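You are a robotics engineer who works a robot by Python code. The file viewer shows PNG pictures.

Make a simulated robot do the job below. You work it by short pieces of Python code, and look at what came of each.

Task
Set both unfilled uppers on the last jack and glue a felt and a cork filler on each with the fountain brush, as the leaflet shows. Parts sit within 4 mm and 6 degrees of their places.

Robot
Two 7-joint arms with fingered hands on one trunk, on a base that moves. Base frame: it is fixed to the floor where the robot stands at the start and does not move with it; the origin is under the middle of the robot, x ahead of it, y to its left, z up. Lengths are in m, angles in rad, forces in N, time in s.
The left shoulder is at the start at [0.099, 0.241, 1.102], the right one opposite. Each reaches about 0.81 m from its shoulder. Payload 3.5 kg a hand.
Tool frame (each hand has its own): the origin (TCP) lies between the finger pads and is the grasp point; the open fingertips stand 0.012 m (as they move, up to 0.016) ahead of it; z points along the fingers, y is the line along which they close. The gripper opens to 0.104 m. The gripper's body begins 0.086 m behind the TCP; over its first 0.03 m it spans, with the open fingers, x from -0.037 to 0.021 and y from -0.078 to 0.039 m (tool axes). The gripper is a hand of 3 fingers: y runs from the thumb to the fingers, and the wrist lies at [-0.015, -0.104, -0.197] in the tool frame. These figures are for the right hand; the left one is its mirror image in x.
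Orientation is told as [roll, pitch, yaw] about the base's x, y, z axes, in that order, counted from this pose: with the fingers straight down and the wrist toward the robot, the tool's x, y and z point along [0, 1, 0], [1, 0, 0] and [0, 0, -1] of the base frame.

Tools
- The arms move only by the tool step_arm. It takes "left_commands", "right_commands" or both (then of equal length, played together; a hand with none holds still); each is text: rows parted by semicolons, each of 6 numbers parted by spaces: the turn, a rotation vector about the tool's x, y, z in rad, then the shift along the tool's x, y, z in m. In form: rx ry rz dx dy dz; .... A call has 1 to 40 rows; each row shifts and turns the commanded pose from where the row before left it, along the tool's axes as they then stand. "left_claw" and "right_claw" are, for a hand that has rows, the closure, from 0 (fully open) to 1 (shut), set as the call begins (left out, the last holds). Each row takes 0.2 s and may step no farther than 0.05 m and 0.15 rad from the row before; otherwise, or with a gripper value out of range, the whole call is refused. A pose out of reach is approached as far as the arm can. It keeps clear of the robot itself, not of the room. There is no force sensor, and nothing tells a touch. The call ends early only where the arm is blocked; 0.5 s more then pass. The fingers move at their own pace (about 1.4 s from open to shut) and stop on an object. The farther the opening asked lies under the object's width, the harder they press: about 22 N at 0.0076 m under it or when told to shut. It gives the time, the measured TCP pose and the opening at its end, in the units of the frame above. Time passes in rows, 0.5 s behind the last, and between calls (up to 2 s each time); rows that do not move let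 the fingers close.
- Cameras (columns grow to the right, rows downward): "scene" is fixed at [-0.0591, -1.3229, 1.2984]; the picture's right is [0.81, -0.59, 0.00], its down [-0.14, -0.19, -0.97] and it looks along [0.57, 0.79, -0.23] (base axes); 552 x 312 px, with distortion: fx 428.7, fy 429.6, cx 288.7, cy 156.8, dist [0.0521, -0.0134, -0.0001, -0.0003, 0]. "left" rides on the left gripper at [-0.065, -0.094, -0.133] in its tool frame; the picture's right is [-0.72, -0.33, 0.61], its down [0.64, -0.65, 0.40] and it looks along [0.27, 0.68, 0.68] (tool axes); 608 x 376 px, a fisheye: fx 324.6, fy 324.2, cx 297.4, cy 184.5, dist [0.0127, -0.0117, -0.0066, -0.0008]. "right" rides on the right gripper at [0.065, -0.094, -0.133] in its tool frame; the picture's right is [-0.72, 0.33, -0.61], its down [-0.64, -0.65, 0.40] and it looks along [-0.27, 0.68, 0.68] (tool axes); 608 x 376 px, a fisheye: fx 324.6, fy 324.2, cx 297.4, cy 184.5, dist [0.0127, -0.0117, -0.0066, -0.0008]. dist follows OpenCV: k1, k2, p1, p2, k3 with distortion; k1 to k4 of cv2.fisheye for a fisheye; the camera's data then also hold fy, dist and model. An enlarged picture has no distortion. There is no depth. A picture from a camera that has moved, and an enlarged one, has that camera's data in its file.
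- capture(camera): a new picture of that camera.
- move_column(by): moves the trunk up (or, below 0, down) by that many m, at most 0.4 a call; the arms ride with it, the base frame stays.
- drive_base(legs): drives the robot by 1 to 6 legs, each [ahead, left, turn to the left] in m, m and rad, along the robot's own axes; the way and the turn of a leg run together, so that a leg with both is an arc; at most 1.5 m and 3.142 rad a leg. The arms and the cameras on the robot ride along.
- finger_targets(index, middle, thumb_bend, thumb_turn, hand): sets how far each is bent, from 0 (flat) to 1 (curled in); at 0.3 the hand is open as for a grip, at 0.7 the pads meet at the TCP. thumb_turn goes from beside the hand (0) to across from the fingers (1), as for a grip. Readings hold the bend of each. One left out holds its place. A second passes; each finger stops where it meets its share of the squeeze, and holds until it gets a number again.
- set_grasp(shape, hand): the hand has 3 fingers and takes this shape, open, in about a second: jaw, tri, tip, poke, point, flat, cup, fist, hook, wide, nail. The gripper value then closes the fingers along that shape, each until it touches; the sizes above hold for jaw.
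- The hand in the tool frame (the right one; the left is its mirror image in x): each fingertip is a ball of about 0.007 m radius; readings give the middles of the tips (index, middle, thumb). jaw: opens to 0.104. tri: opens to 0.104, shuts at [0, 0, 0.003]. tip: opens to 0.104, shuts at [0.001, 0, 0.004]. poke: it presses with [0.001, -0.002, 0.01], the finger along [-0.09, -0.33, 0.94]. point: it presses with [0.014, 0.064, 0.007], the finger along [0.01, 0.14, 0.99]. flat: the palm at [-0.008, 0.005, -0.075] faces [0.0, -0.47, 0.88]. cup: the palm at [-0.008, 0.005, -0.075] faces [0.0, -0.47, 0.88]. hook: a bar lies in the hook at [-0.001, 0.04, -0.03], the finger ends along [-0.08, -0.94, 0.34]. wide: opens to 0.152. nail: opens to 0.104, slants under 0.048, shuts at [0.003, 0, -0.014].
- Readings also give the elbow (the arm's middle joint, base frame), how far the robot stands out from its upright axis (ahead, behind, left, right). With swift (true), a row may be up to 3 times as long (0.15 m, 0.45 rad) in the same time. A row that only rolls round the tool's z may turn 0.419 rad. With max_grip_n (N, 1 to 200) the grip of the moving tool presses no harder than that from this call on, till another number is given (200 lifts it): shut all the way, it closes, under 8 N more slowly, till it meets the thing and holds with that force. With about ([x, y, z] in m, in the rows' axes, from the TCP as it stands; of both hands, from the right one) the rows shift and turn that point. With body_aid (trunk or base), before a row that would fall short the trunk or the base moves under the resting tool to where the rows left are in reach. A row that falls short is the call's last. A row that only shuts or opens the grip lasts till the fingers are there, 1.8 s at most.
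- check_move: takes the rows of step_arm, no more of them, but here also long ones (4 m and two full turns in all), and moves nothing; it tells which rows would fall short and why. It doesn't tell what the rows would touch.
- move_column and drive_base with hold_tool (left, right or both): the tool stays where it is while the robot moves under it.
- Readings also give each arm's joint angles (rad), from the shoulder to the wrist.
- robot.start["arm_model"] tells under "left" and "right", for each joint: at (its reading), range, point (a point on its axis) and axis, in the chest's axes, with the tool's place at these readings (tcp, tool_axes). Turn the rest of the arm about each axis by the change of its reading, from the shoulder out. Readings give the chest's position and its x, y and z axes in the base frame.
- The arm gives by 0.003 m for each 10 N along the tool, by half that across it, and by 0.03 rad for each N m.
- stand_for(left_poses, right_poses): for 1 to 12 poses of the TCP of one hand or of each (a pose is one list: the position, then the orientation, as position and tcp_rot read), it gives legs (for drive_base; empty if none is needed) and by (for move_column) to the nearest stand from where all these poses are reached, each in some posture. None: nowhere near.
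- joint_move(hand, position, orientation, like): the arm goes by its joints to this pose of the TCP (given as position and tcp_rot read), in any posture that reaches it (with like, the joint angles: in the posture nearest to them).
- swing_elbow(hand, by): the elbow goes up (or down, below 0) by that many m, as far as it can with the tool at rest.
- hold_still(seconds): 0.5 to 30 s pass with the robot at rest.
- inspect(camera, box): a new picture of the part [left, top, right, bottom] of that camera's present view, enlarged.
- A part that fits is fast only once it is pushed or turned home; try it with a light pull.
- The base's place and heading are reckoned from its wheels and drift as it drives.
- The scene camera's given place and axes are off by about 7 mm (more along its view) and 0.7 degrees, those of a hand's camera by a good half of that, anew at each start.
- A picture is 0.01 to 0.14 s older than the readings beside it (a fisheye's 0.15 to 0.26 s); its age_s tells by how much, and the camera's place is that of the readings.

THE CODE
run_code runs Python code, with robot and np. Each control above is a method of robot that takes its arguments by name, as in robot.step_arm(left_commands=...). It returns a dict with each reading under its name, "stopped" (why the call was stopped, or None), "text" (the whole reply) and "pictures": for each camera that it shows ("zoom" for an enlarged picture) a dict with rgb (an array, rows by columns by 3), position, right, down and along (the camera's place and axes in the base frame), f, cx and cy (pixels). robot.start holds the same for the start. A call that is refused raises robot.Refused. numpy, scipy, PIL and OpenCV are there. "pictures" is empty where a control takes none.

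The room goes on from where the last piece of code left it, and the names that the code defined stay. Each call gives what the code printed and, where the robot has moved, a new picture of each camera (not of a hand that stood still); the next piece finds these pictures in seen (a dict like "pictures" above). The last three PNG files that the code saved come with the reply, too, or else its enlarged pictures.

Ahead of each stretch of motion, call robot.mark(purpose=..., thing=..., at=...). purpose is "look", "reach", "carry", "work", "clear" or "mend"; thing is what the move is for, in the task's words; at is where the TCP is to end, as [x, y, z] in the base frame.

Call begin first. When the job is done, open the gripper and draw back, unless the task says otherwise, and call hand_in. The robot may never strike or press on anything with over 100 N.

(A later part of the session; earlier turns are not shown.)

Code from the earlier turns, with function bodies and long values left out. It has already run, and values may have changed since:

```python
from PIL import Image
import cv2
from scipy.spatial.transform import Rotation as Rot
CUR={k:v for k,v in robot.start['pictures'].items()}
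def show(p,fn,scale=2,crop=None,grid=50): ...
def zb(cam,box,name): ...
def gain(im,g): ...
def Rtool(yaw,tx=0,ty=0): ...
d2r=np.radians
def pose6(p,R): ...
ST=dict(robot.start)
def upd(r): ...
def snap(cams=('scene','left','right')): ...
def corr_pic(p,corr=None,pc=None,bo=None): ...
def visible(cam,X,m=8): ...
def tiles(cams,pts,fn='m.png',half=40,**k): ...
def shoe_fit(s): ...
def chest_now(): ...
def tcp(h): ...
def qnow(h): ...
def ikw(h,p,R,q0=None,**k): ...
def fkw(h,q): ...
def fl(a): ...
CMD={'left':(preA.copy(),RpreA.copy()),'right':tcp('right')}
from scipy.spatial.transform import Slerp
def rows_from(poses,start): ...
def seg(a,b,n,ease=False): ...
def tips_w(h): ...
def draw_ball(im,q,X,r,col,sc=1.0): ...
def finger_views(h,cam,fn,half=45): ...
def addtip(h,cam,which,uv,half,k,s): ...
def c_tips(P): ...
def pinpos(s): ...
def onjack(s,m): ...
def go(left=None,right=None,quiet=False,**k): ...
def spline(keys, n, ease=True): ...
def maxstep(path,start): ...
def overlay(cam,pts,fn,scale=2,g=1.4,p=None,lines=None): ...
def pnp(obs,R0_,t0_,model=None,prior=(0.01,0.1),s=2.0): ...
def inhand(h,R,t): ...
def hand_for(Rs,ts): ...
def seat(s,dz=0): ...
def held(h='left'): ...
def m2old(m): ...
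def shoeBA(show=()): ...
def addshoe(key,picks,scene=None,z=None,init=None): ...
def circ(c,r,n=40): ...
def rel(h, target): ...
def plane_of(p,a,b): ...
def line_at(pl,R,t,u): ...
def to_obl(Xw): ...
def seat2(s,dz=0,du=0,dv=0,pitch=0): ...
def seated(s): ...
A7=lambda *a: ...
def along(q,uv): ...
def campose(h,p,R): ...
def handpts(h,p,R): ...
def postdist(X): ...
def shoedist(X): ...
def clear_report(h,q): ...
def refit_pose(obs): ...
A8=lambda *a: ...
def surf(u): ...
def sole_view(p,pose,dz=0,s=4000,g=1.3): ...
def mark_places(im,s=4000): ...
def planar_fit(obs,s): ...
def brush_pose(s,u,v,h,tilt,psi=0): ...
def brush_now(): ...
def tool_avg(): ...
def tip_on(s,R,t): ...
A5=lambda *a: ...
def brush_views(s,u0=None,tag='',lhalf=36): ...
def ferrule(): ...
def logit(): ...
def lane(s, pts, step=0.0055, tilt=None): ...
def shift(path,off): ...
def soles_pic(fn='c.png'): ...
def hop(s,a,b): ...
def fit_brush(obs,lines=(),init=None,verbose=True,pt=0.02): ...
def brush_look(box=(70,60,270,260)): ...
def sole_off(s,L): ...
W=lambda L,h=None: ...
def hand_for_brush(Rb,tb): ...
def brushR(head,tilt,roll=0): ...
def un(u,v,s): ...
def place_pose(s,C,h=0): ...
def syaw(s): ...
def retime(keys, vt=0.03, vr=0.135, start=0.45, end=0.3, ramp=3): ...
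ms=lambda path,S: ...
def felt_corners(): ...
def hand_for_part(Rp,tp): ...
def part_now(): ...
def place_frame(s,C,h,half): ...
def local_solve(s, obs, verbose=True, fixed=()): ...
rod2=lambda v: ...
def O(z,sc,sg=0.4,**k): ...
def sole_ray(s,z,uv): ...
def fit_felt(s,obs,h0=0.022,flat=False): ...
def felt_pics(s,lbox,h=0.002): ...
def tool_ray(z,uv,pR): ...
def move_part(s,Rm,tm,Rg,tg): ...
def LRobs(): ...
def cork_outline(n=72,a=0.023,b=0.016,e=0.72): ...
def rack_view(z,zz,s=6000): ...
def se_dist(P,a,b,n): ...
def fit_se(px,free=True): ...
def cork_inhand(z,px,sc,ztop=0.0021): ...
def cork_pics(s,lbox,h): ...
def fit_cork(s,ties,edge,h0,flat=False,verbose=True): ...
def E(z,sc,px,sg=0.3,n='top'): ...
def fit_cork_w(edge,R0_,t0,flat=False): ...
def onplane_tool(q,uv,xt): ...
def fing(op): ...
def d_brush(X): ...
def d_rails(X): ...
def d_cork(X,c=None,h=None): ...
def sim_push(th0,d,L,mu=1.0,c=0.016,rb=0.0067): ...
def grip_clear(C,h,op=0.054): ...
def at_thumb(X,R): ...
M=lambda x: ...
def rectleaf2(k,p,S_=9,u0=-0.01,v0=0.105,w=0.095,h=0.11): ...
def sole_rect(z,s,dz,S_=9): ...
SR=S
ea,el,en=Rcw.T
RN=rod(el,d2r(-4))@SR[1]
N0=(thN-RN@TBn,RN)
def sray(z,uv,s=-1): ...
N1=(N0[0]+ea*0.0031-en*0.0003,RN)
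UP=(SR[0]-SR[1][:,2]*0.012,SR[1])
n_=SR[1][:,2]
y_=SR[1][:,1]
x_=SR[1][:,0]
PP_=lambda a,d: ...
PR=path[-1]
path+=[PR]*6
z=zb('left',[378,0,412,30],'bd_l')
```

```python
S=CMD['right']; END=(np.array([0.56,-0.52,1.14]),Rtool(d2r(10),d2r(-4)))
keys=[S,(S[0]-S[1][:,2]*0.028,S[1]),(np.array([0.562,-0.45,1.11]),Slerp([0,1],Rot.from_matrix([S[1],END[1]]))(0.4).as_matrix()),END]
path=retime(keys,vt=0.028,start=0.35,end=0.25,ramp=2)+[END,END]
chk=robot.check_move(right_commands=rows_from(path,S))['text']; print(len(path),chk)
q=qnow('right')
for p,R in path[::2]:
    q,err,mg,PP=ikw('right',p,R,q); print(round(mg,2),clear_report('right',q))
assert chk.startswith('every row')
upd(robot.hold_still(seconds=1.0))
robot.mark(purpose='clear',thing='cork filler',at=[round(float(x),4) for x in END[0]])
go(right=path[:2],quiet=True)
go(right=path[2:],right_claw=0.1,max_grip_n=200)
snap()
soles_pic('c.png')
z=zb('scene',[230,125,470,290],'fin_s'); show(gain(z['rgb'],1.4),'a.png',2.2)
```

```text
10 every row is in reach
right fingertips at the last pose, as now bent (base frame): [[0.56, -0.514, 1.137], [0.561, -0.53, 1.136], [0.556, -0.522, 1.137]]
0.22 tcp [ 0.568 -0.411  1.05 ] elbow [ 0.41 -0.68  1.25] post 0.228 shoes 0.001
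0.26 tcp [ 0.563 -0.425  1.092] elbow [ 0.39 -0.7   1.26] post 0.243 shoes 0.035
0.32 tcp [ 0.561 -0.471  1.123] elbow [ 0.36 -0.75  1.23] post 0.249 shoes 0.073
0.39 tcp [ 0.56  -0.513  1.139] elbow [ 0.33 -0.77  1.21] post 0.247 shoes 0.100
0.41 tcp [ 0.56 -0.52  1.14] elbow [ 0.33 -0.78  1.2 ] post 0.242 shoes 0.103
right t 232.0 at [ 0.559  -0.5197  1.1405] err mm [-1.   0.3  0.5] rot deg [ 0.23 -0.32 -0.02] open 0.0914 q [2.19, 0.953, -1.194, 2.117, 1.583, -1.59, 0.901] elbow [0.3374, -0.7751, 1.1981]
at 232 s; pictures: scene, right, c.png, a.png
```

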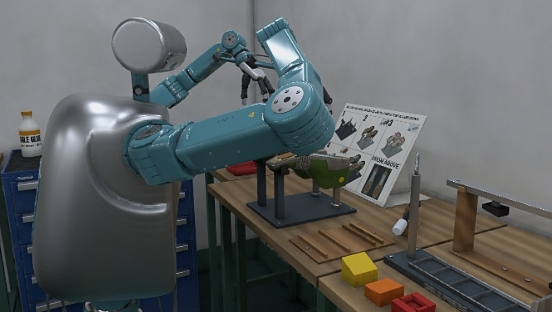

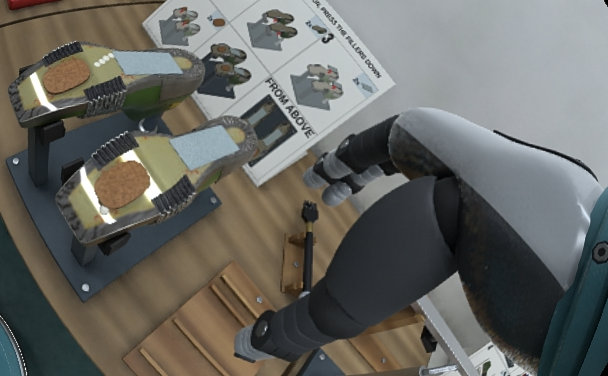

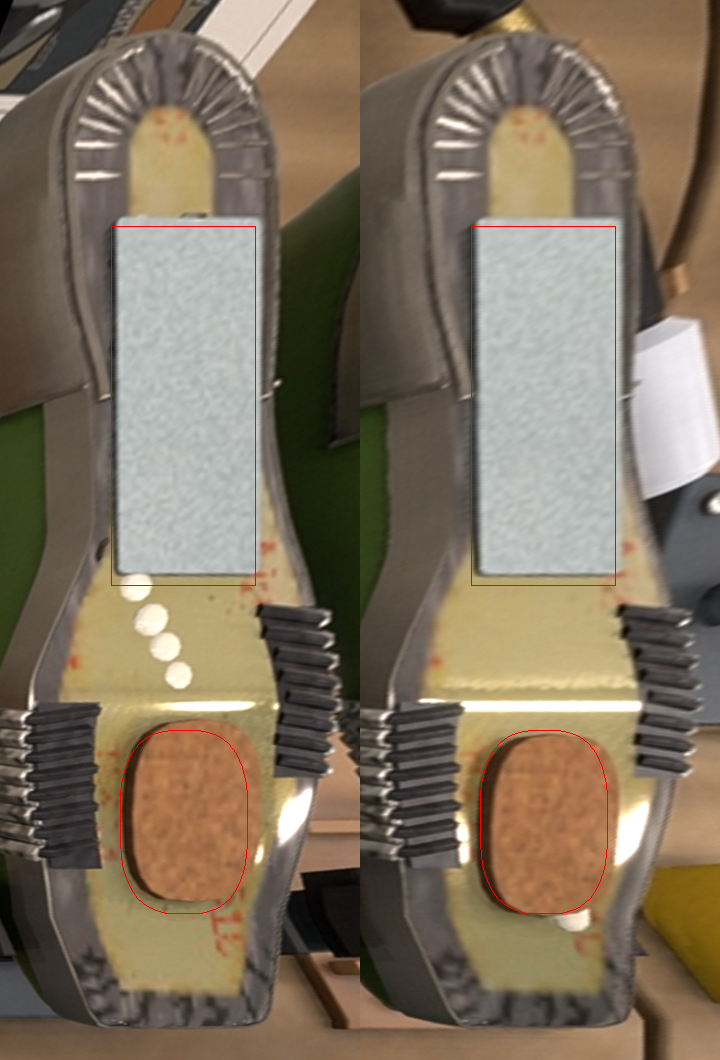

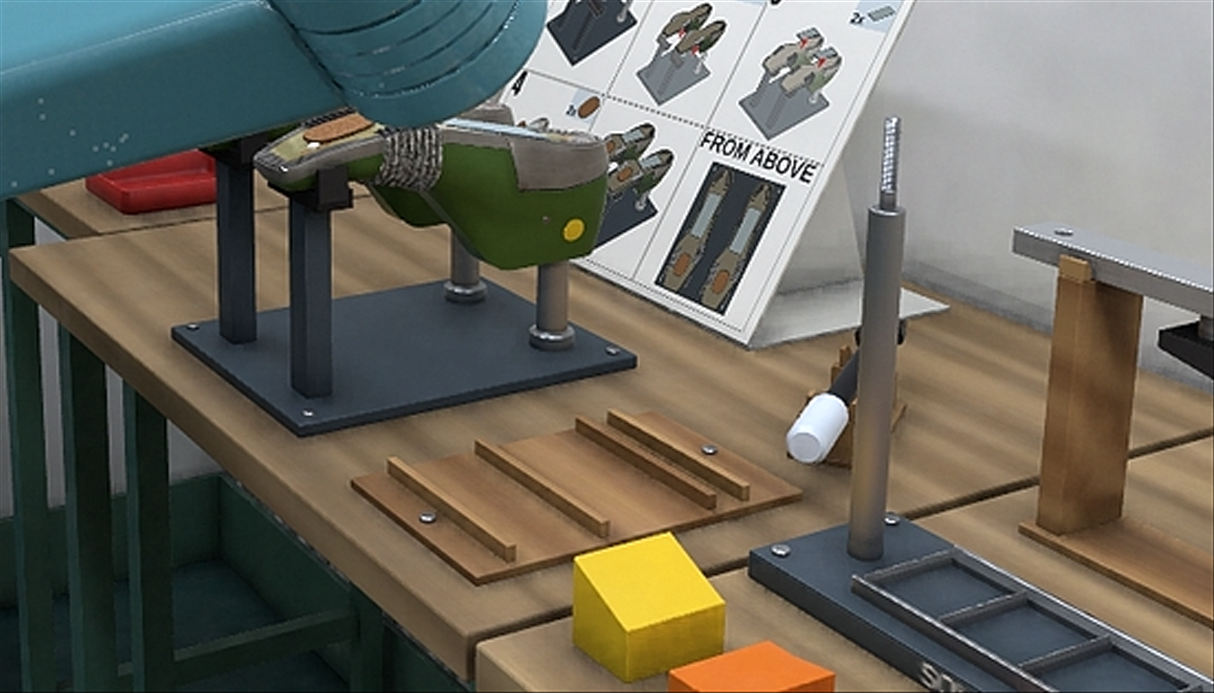

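```python
z=zb('right',[45,95,275,265],'fin_r'); show(gain(z['rgb'],1.3),'a.png',1.8)
z=zb('left',[335,0,425,80],'p_l2')
s0=robot.start['pictures']['scene']['rgb']; s1=CUR['scene']['rgb']
Image.fromarray(gain(cv2.resize(np.vstack([s0,s1]),None,fx=1.8,fy=1.8,interpolation=cv2.INTER_CUBIC),1.3)).save('b.png')
show(gain(z['rgb'],1.2),'c.png',1.8)
```

```text
at 232 s; pictures: a.png, b.png, c.png
```

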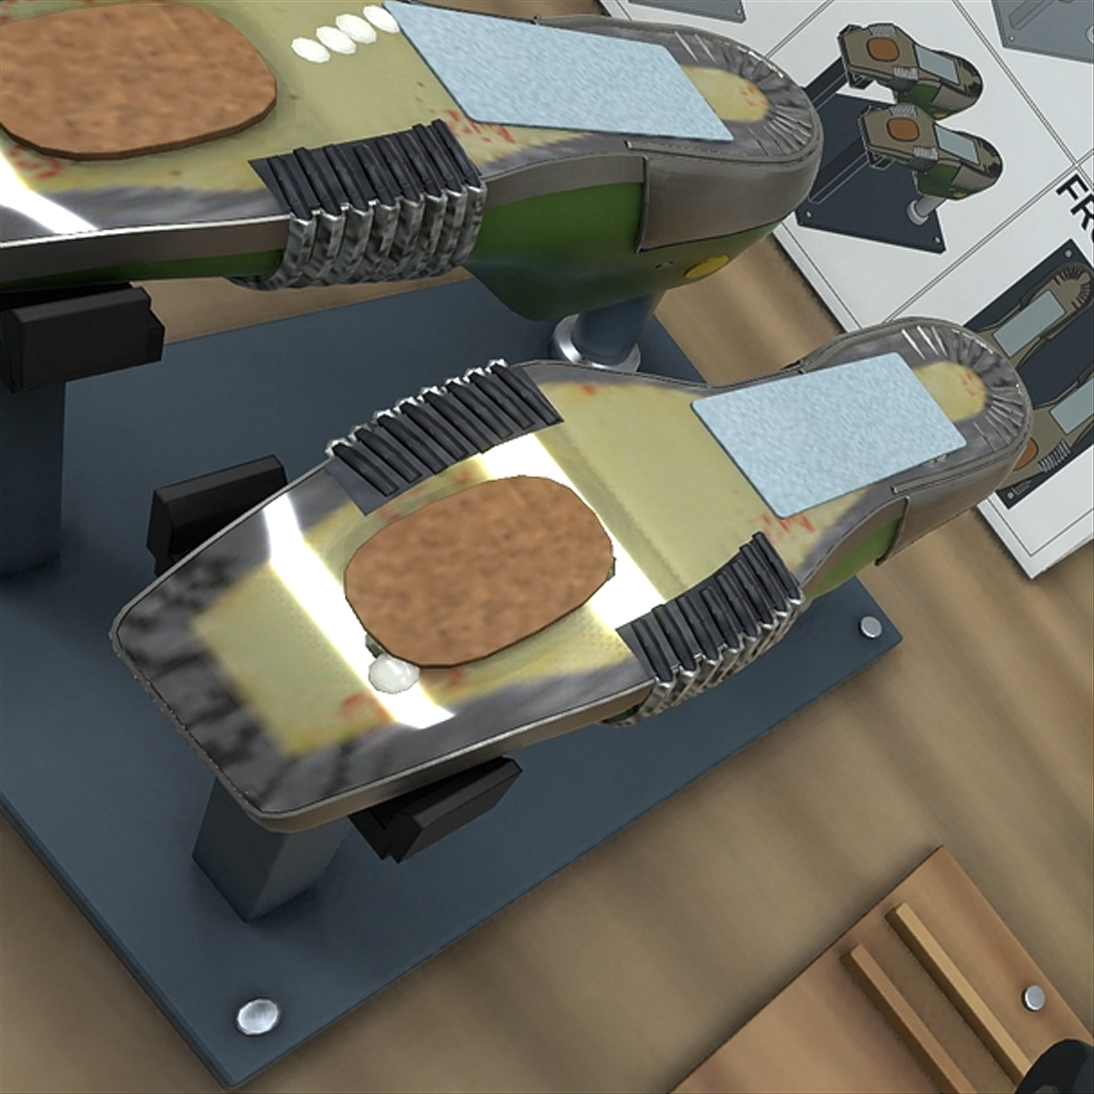

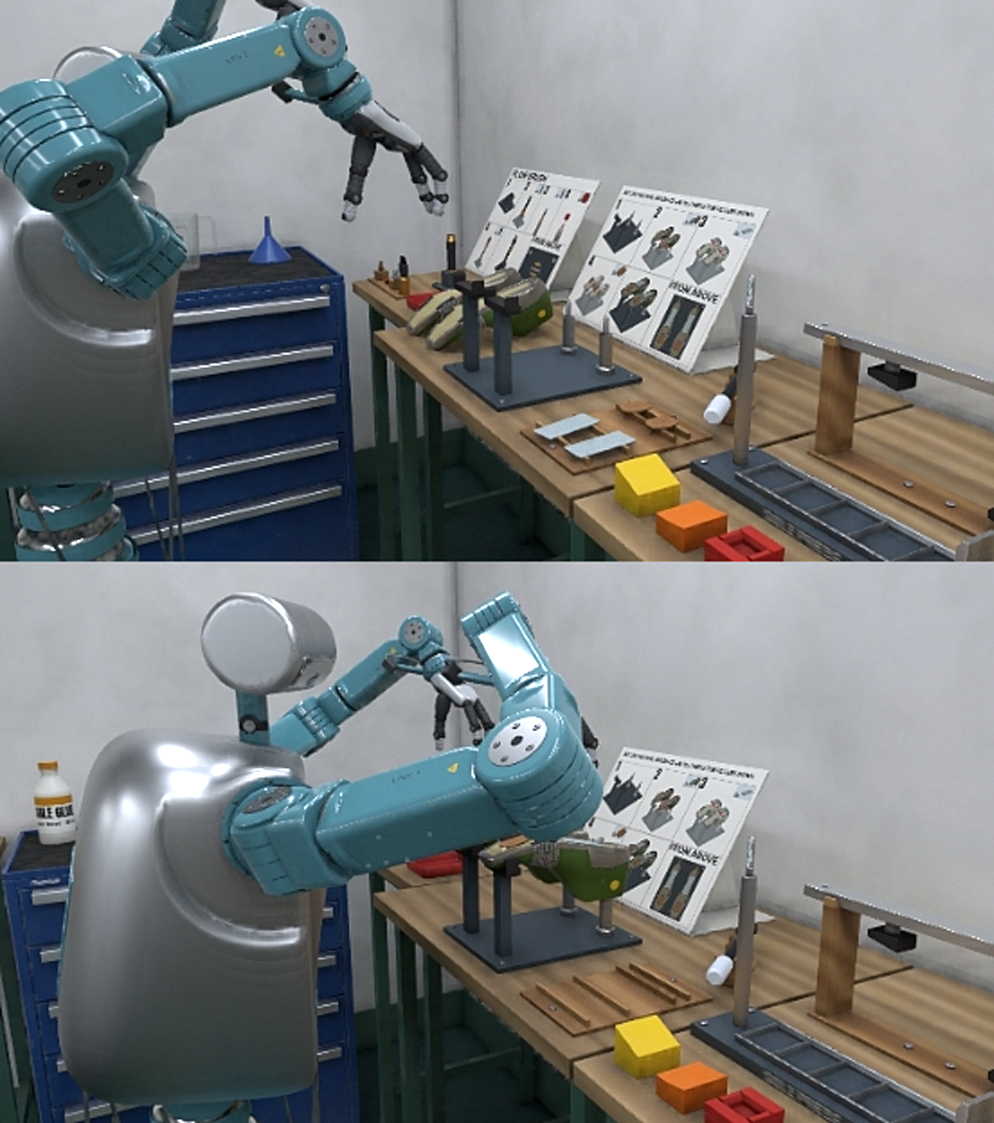

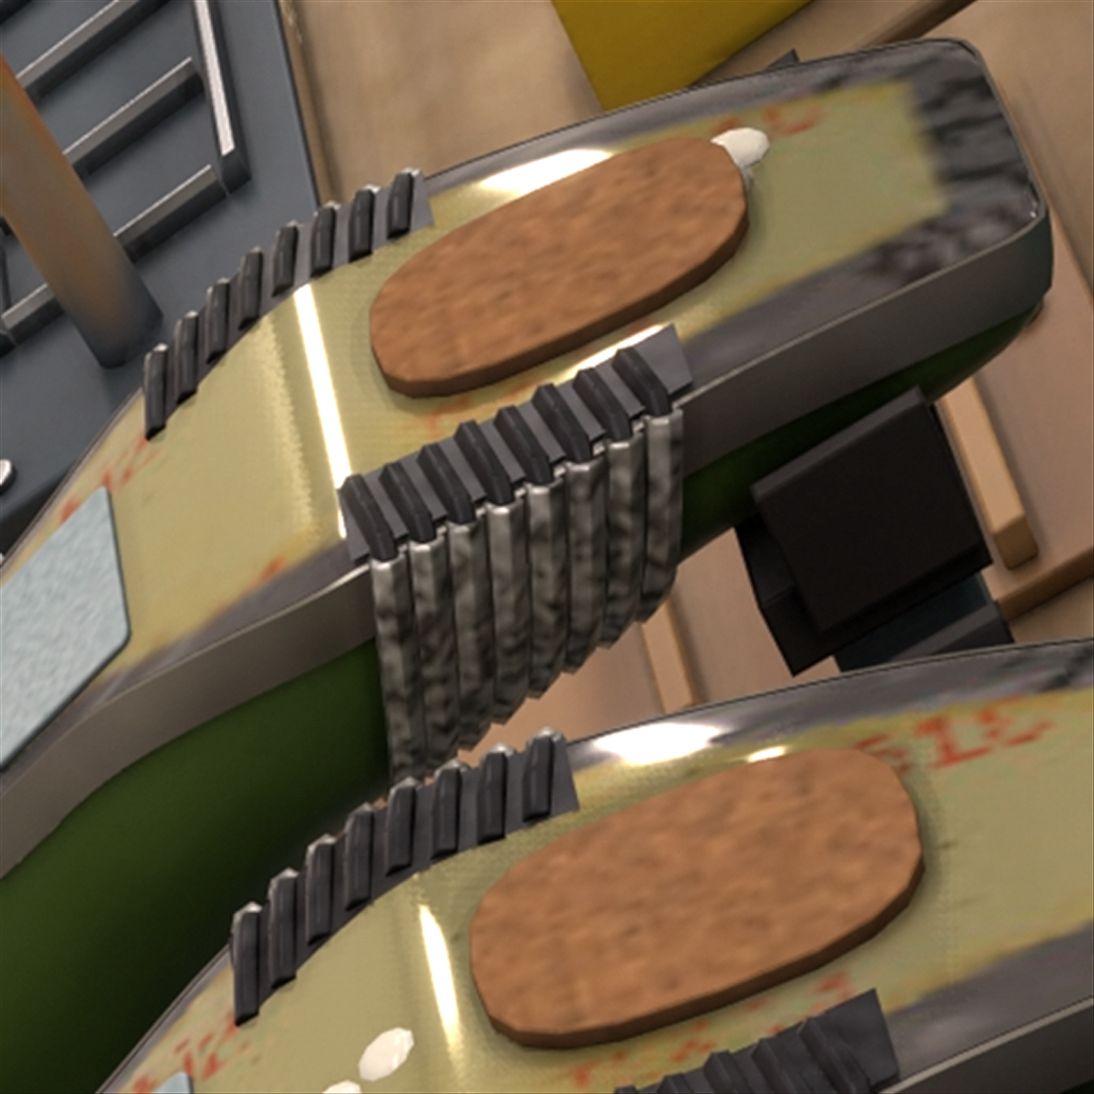

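```python
ties=O('fin_r',1.8,sLb=(563,422),sLf=(365,516),sRf=(612,630),sRb=(760,532),fd=(690,404),fc=(779,519),fa=(898,351),fb=(969,445),scr_nearR=(258,1014),scr_farR=(871,626))+O('p_l2',1.8,sLb=(336,489),sLf=(674,323),sRb=(147,438),sRf=(434,222),fc=(107,484),fd=(131,640))
edge=E('fin_r',1.8,[(520,476),(470,486),(410,513),(365,542),(347,570),(350,602),(372,634),(415,662),(460,661),(520,637),(578,603),(606,575),(611,545),(594,512),(566,485)])+E('p_l2',1.8,[(688,138),(718,143),(736,163),(746,193),(738,223),(708,253),(653,288),(588,320),(518,353),(458,374),(418,381),(390,374),(375,353),(370,313),(376,291),(400,264),(448,232),(518,197),(588,166),(643,145)])
print('right'); fit_cork(-1,ties,edge,0.0033,verbose=False)
ties=O('kL_r',1.8,sLb=(614,393),sLf=(382,543),sRf=(788,648),sRb=(902,514),fd=(759,369),fc=(918,500),fa=(938,323),fb=(1050,421),A=(757,470))+O('p_l2',1.8,sLf=(876,989),sRb=(235,1024),sRf=(580,809),A=(386,1053))
edge=E('kL_r',1.8,[(640,457),(590,463),(530,492),(470,532),(435,570),(424,607),(437,643),(480,679),(540,710),(590,718),(640,704),(700,664),(755,612),(776,572),(768,535),(730,497),(680,466)])+E('p_l2',1.8,[(820,748),(860,752),(890,770),(912,805),(920,850),(908,882),(865,922),(790,965),(700,1000),(620,1025),(560,1032),(515,1024),(485,998),(471,958),(474,915),(492,884),(540,850),(620,812),(700,780),(770,756)])
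print('left'); fit_cork(1,ties,edge,0.0035,verbose=False)
print(ST['left_opening'],ST['right_opening'])
```

```text
right
cork du,dv [-2.   0.2] h 3.2 roll,pitch,yaw [ 0.4 -1.7  0. ] sd [0.2 0.2 0.2] [0.4 0.4 0.7] max res 1.8
left
cork du,dv [ 1.4 -1.2] h 3.0 roll,pitch,yaw [-0.3 -2.   0.7] sd [0.2 0.2 0.2] [0.5 0.4 0.7] max res 1.3
0.086 0.0914
at 232 s; pictures: none, as the robot has not moved
```

Request:
hand_in()

```text
Handed in.
```

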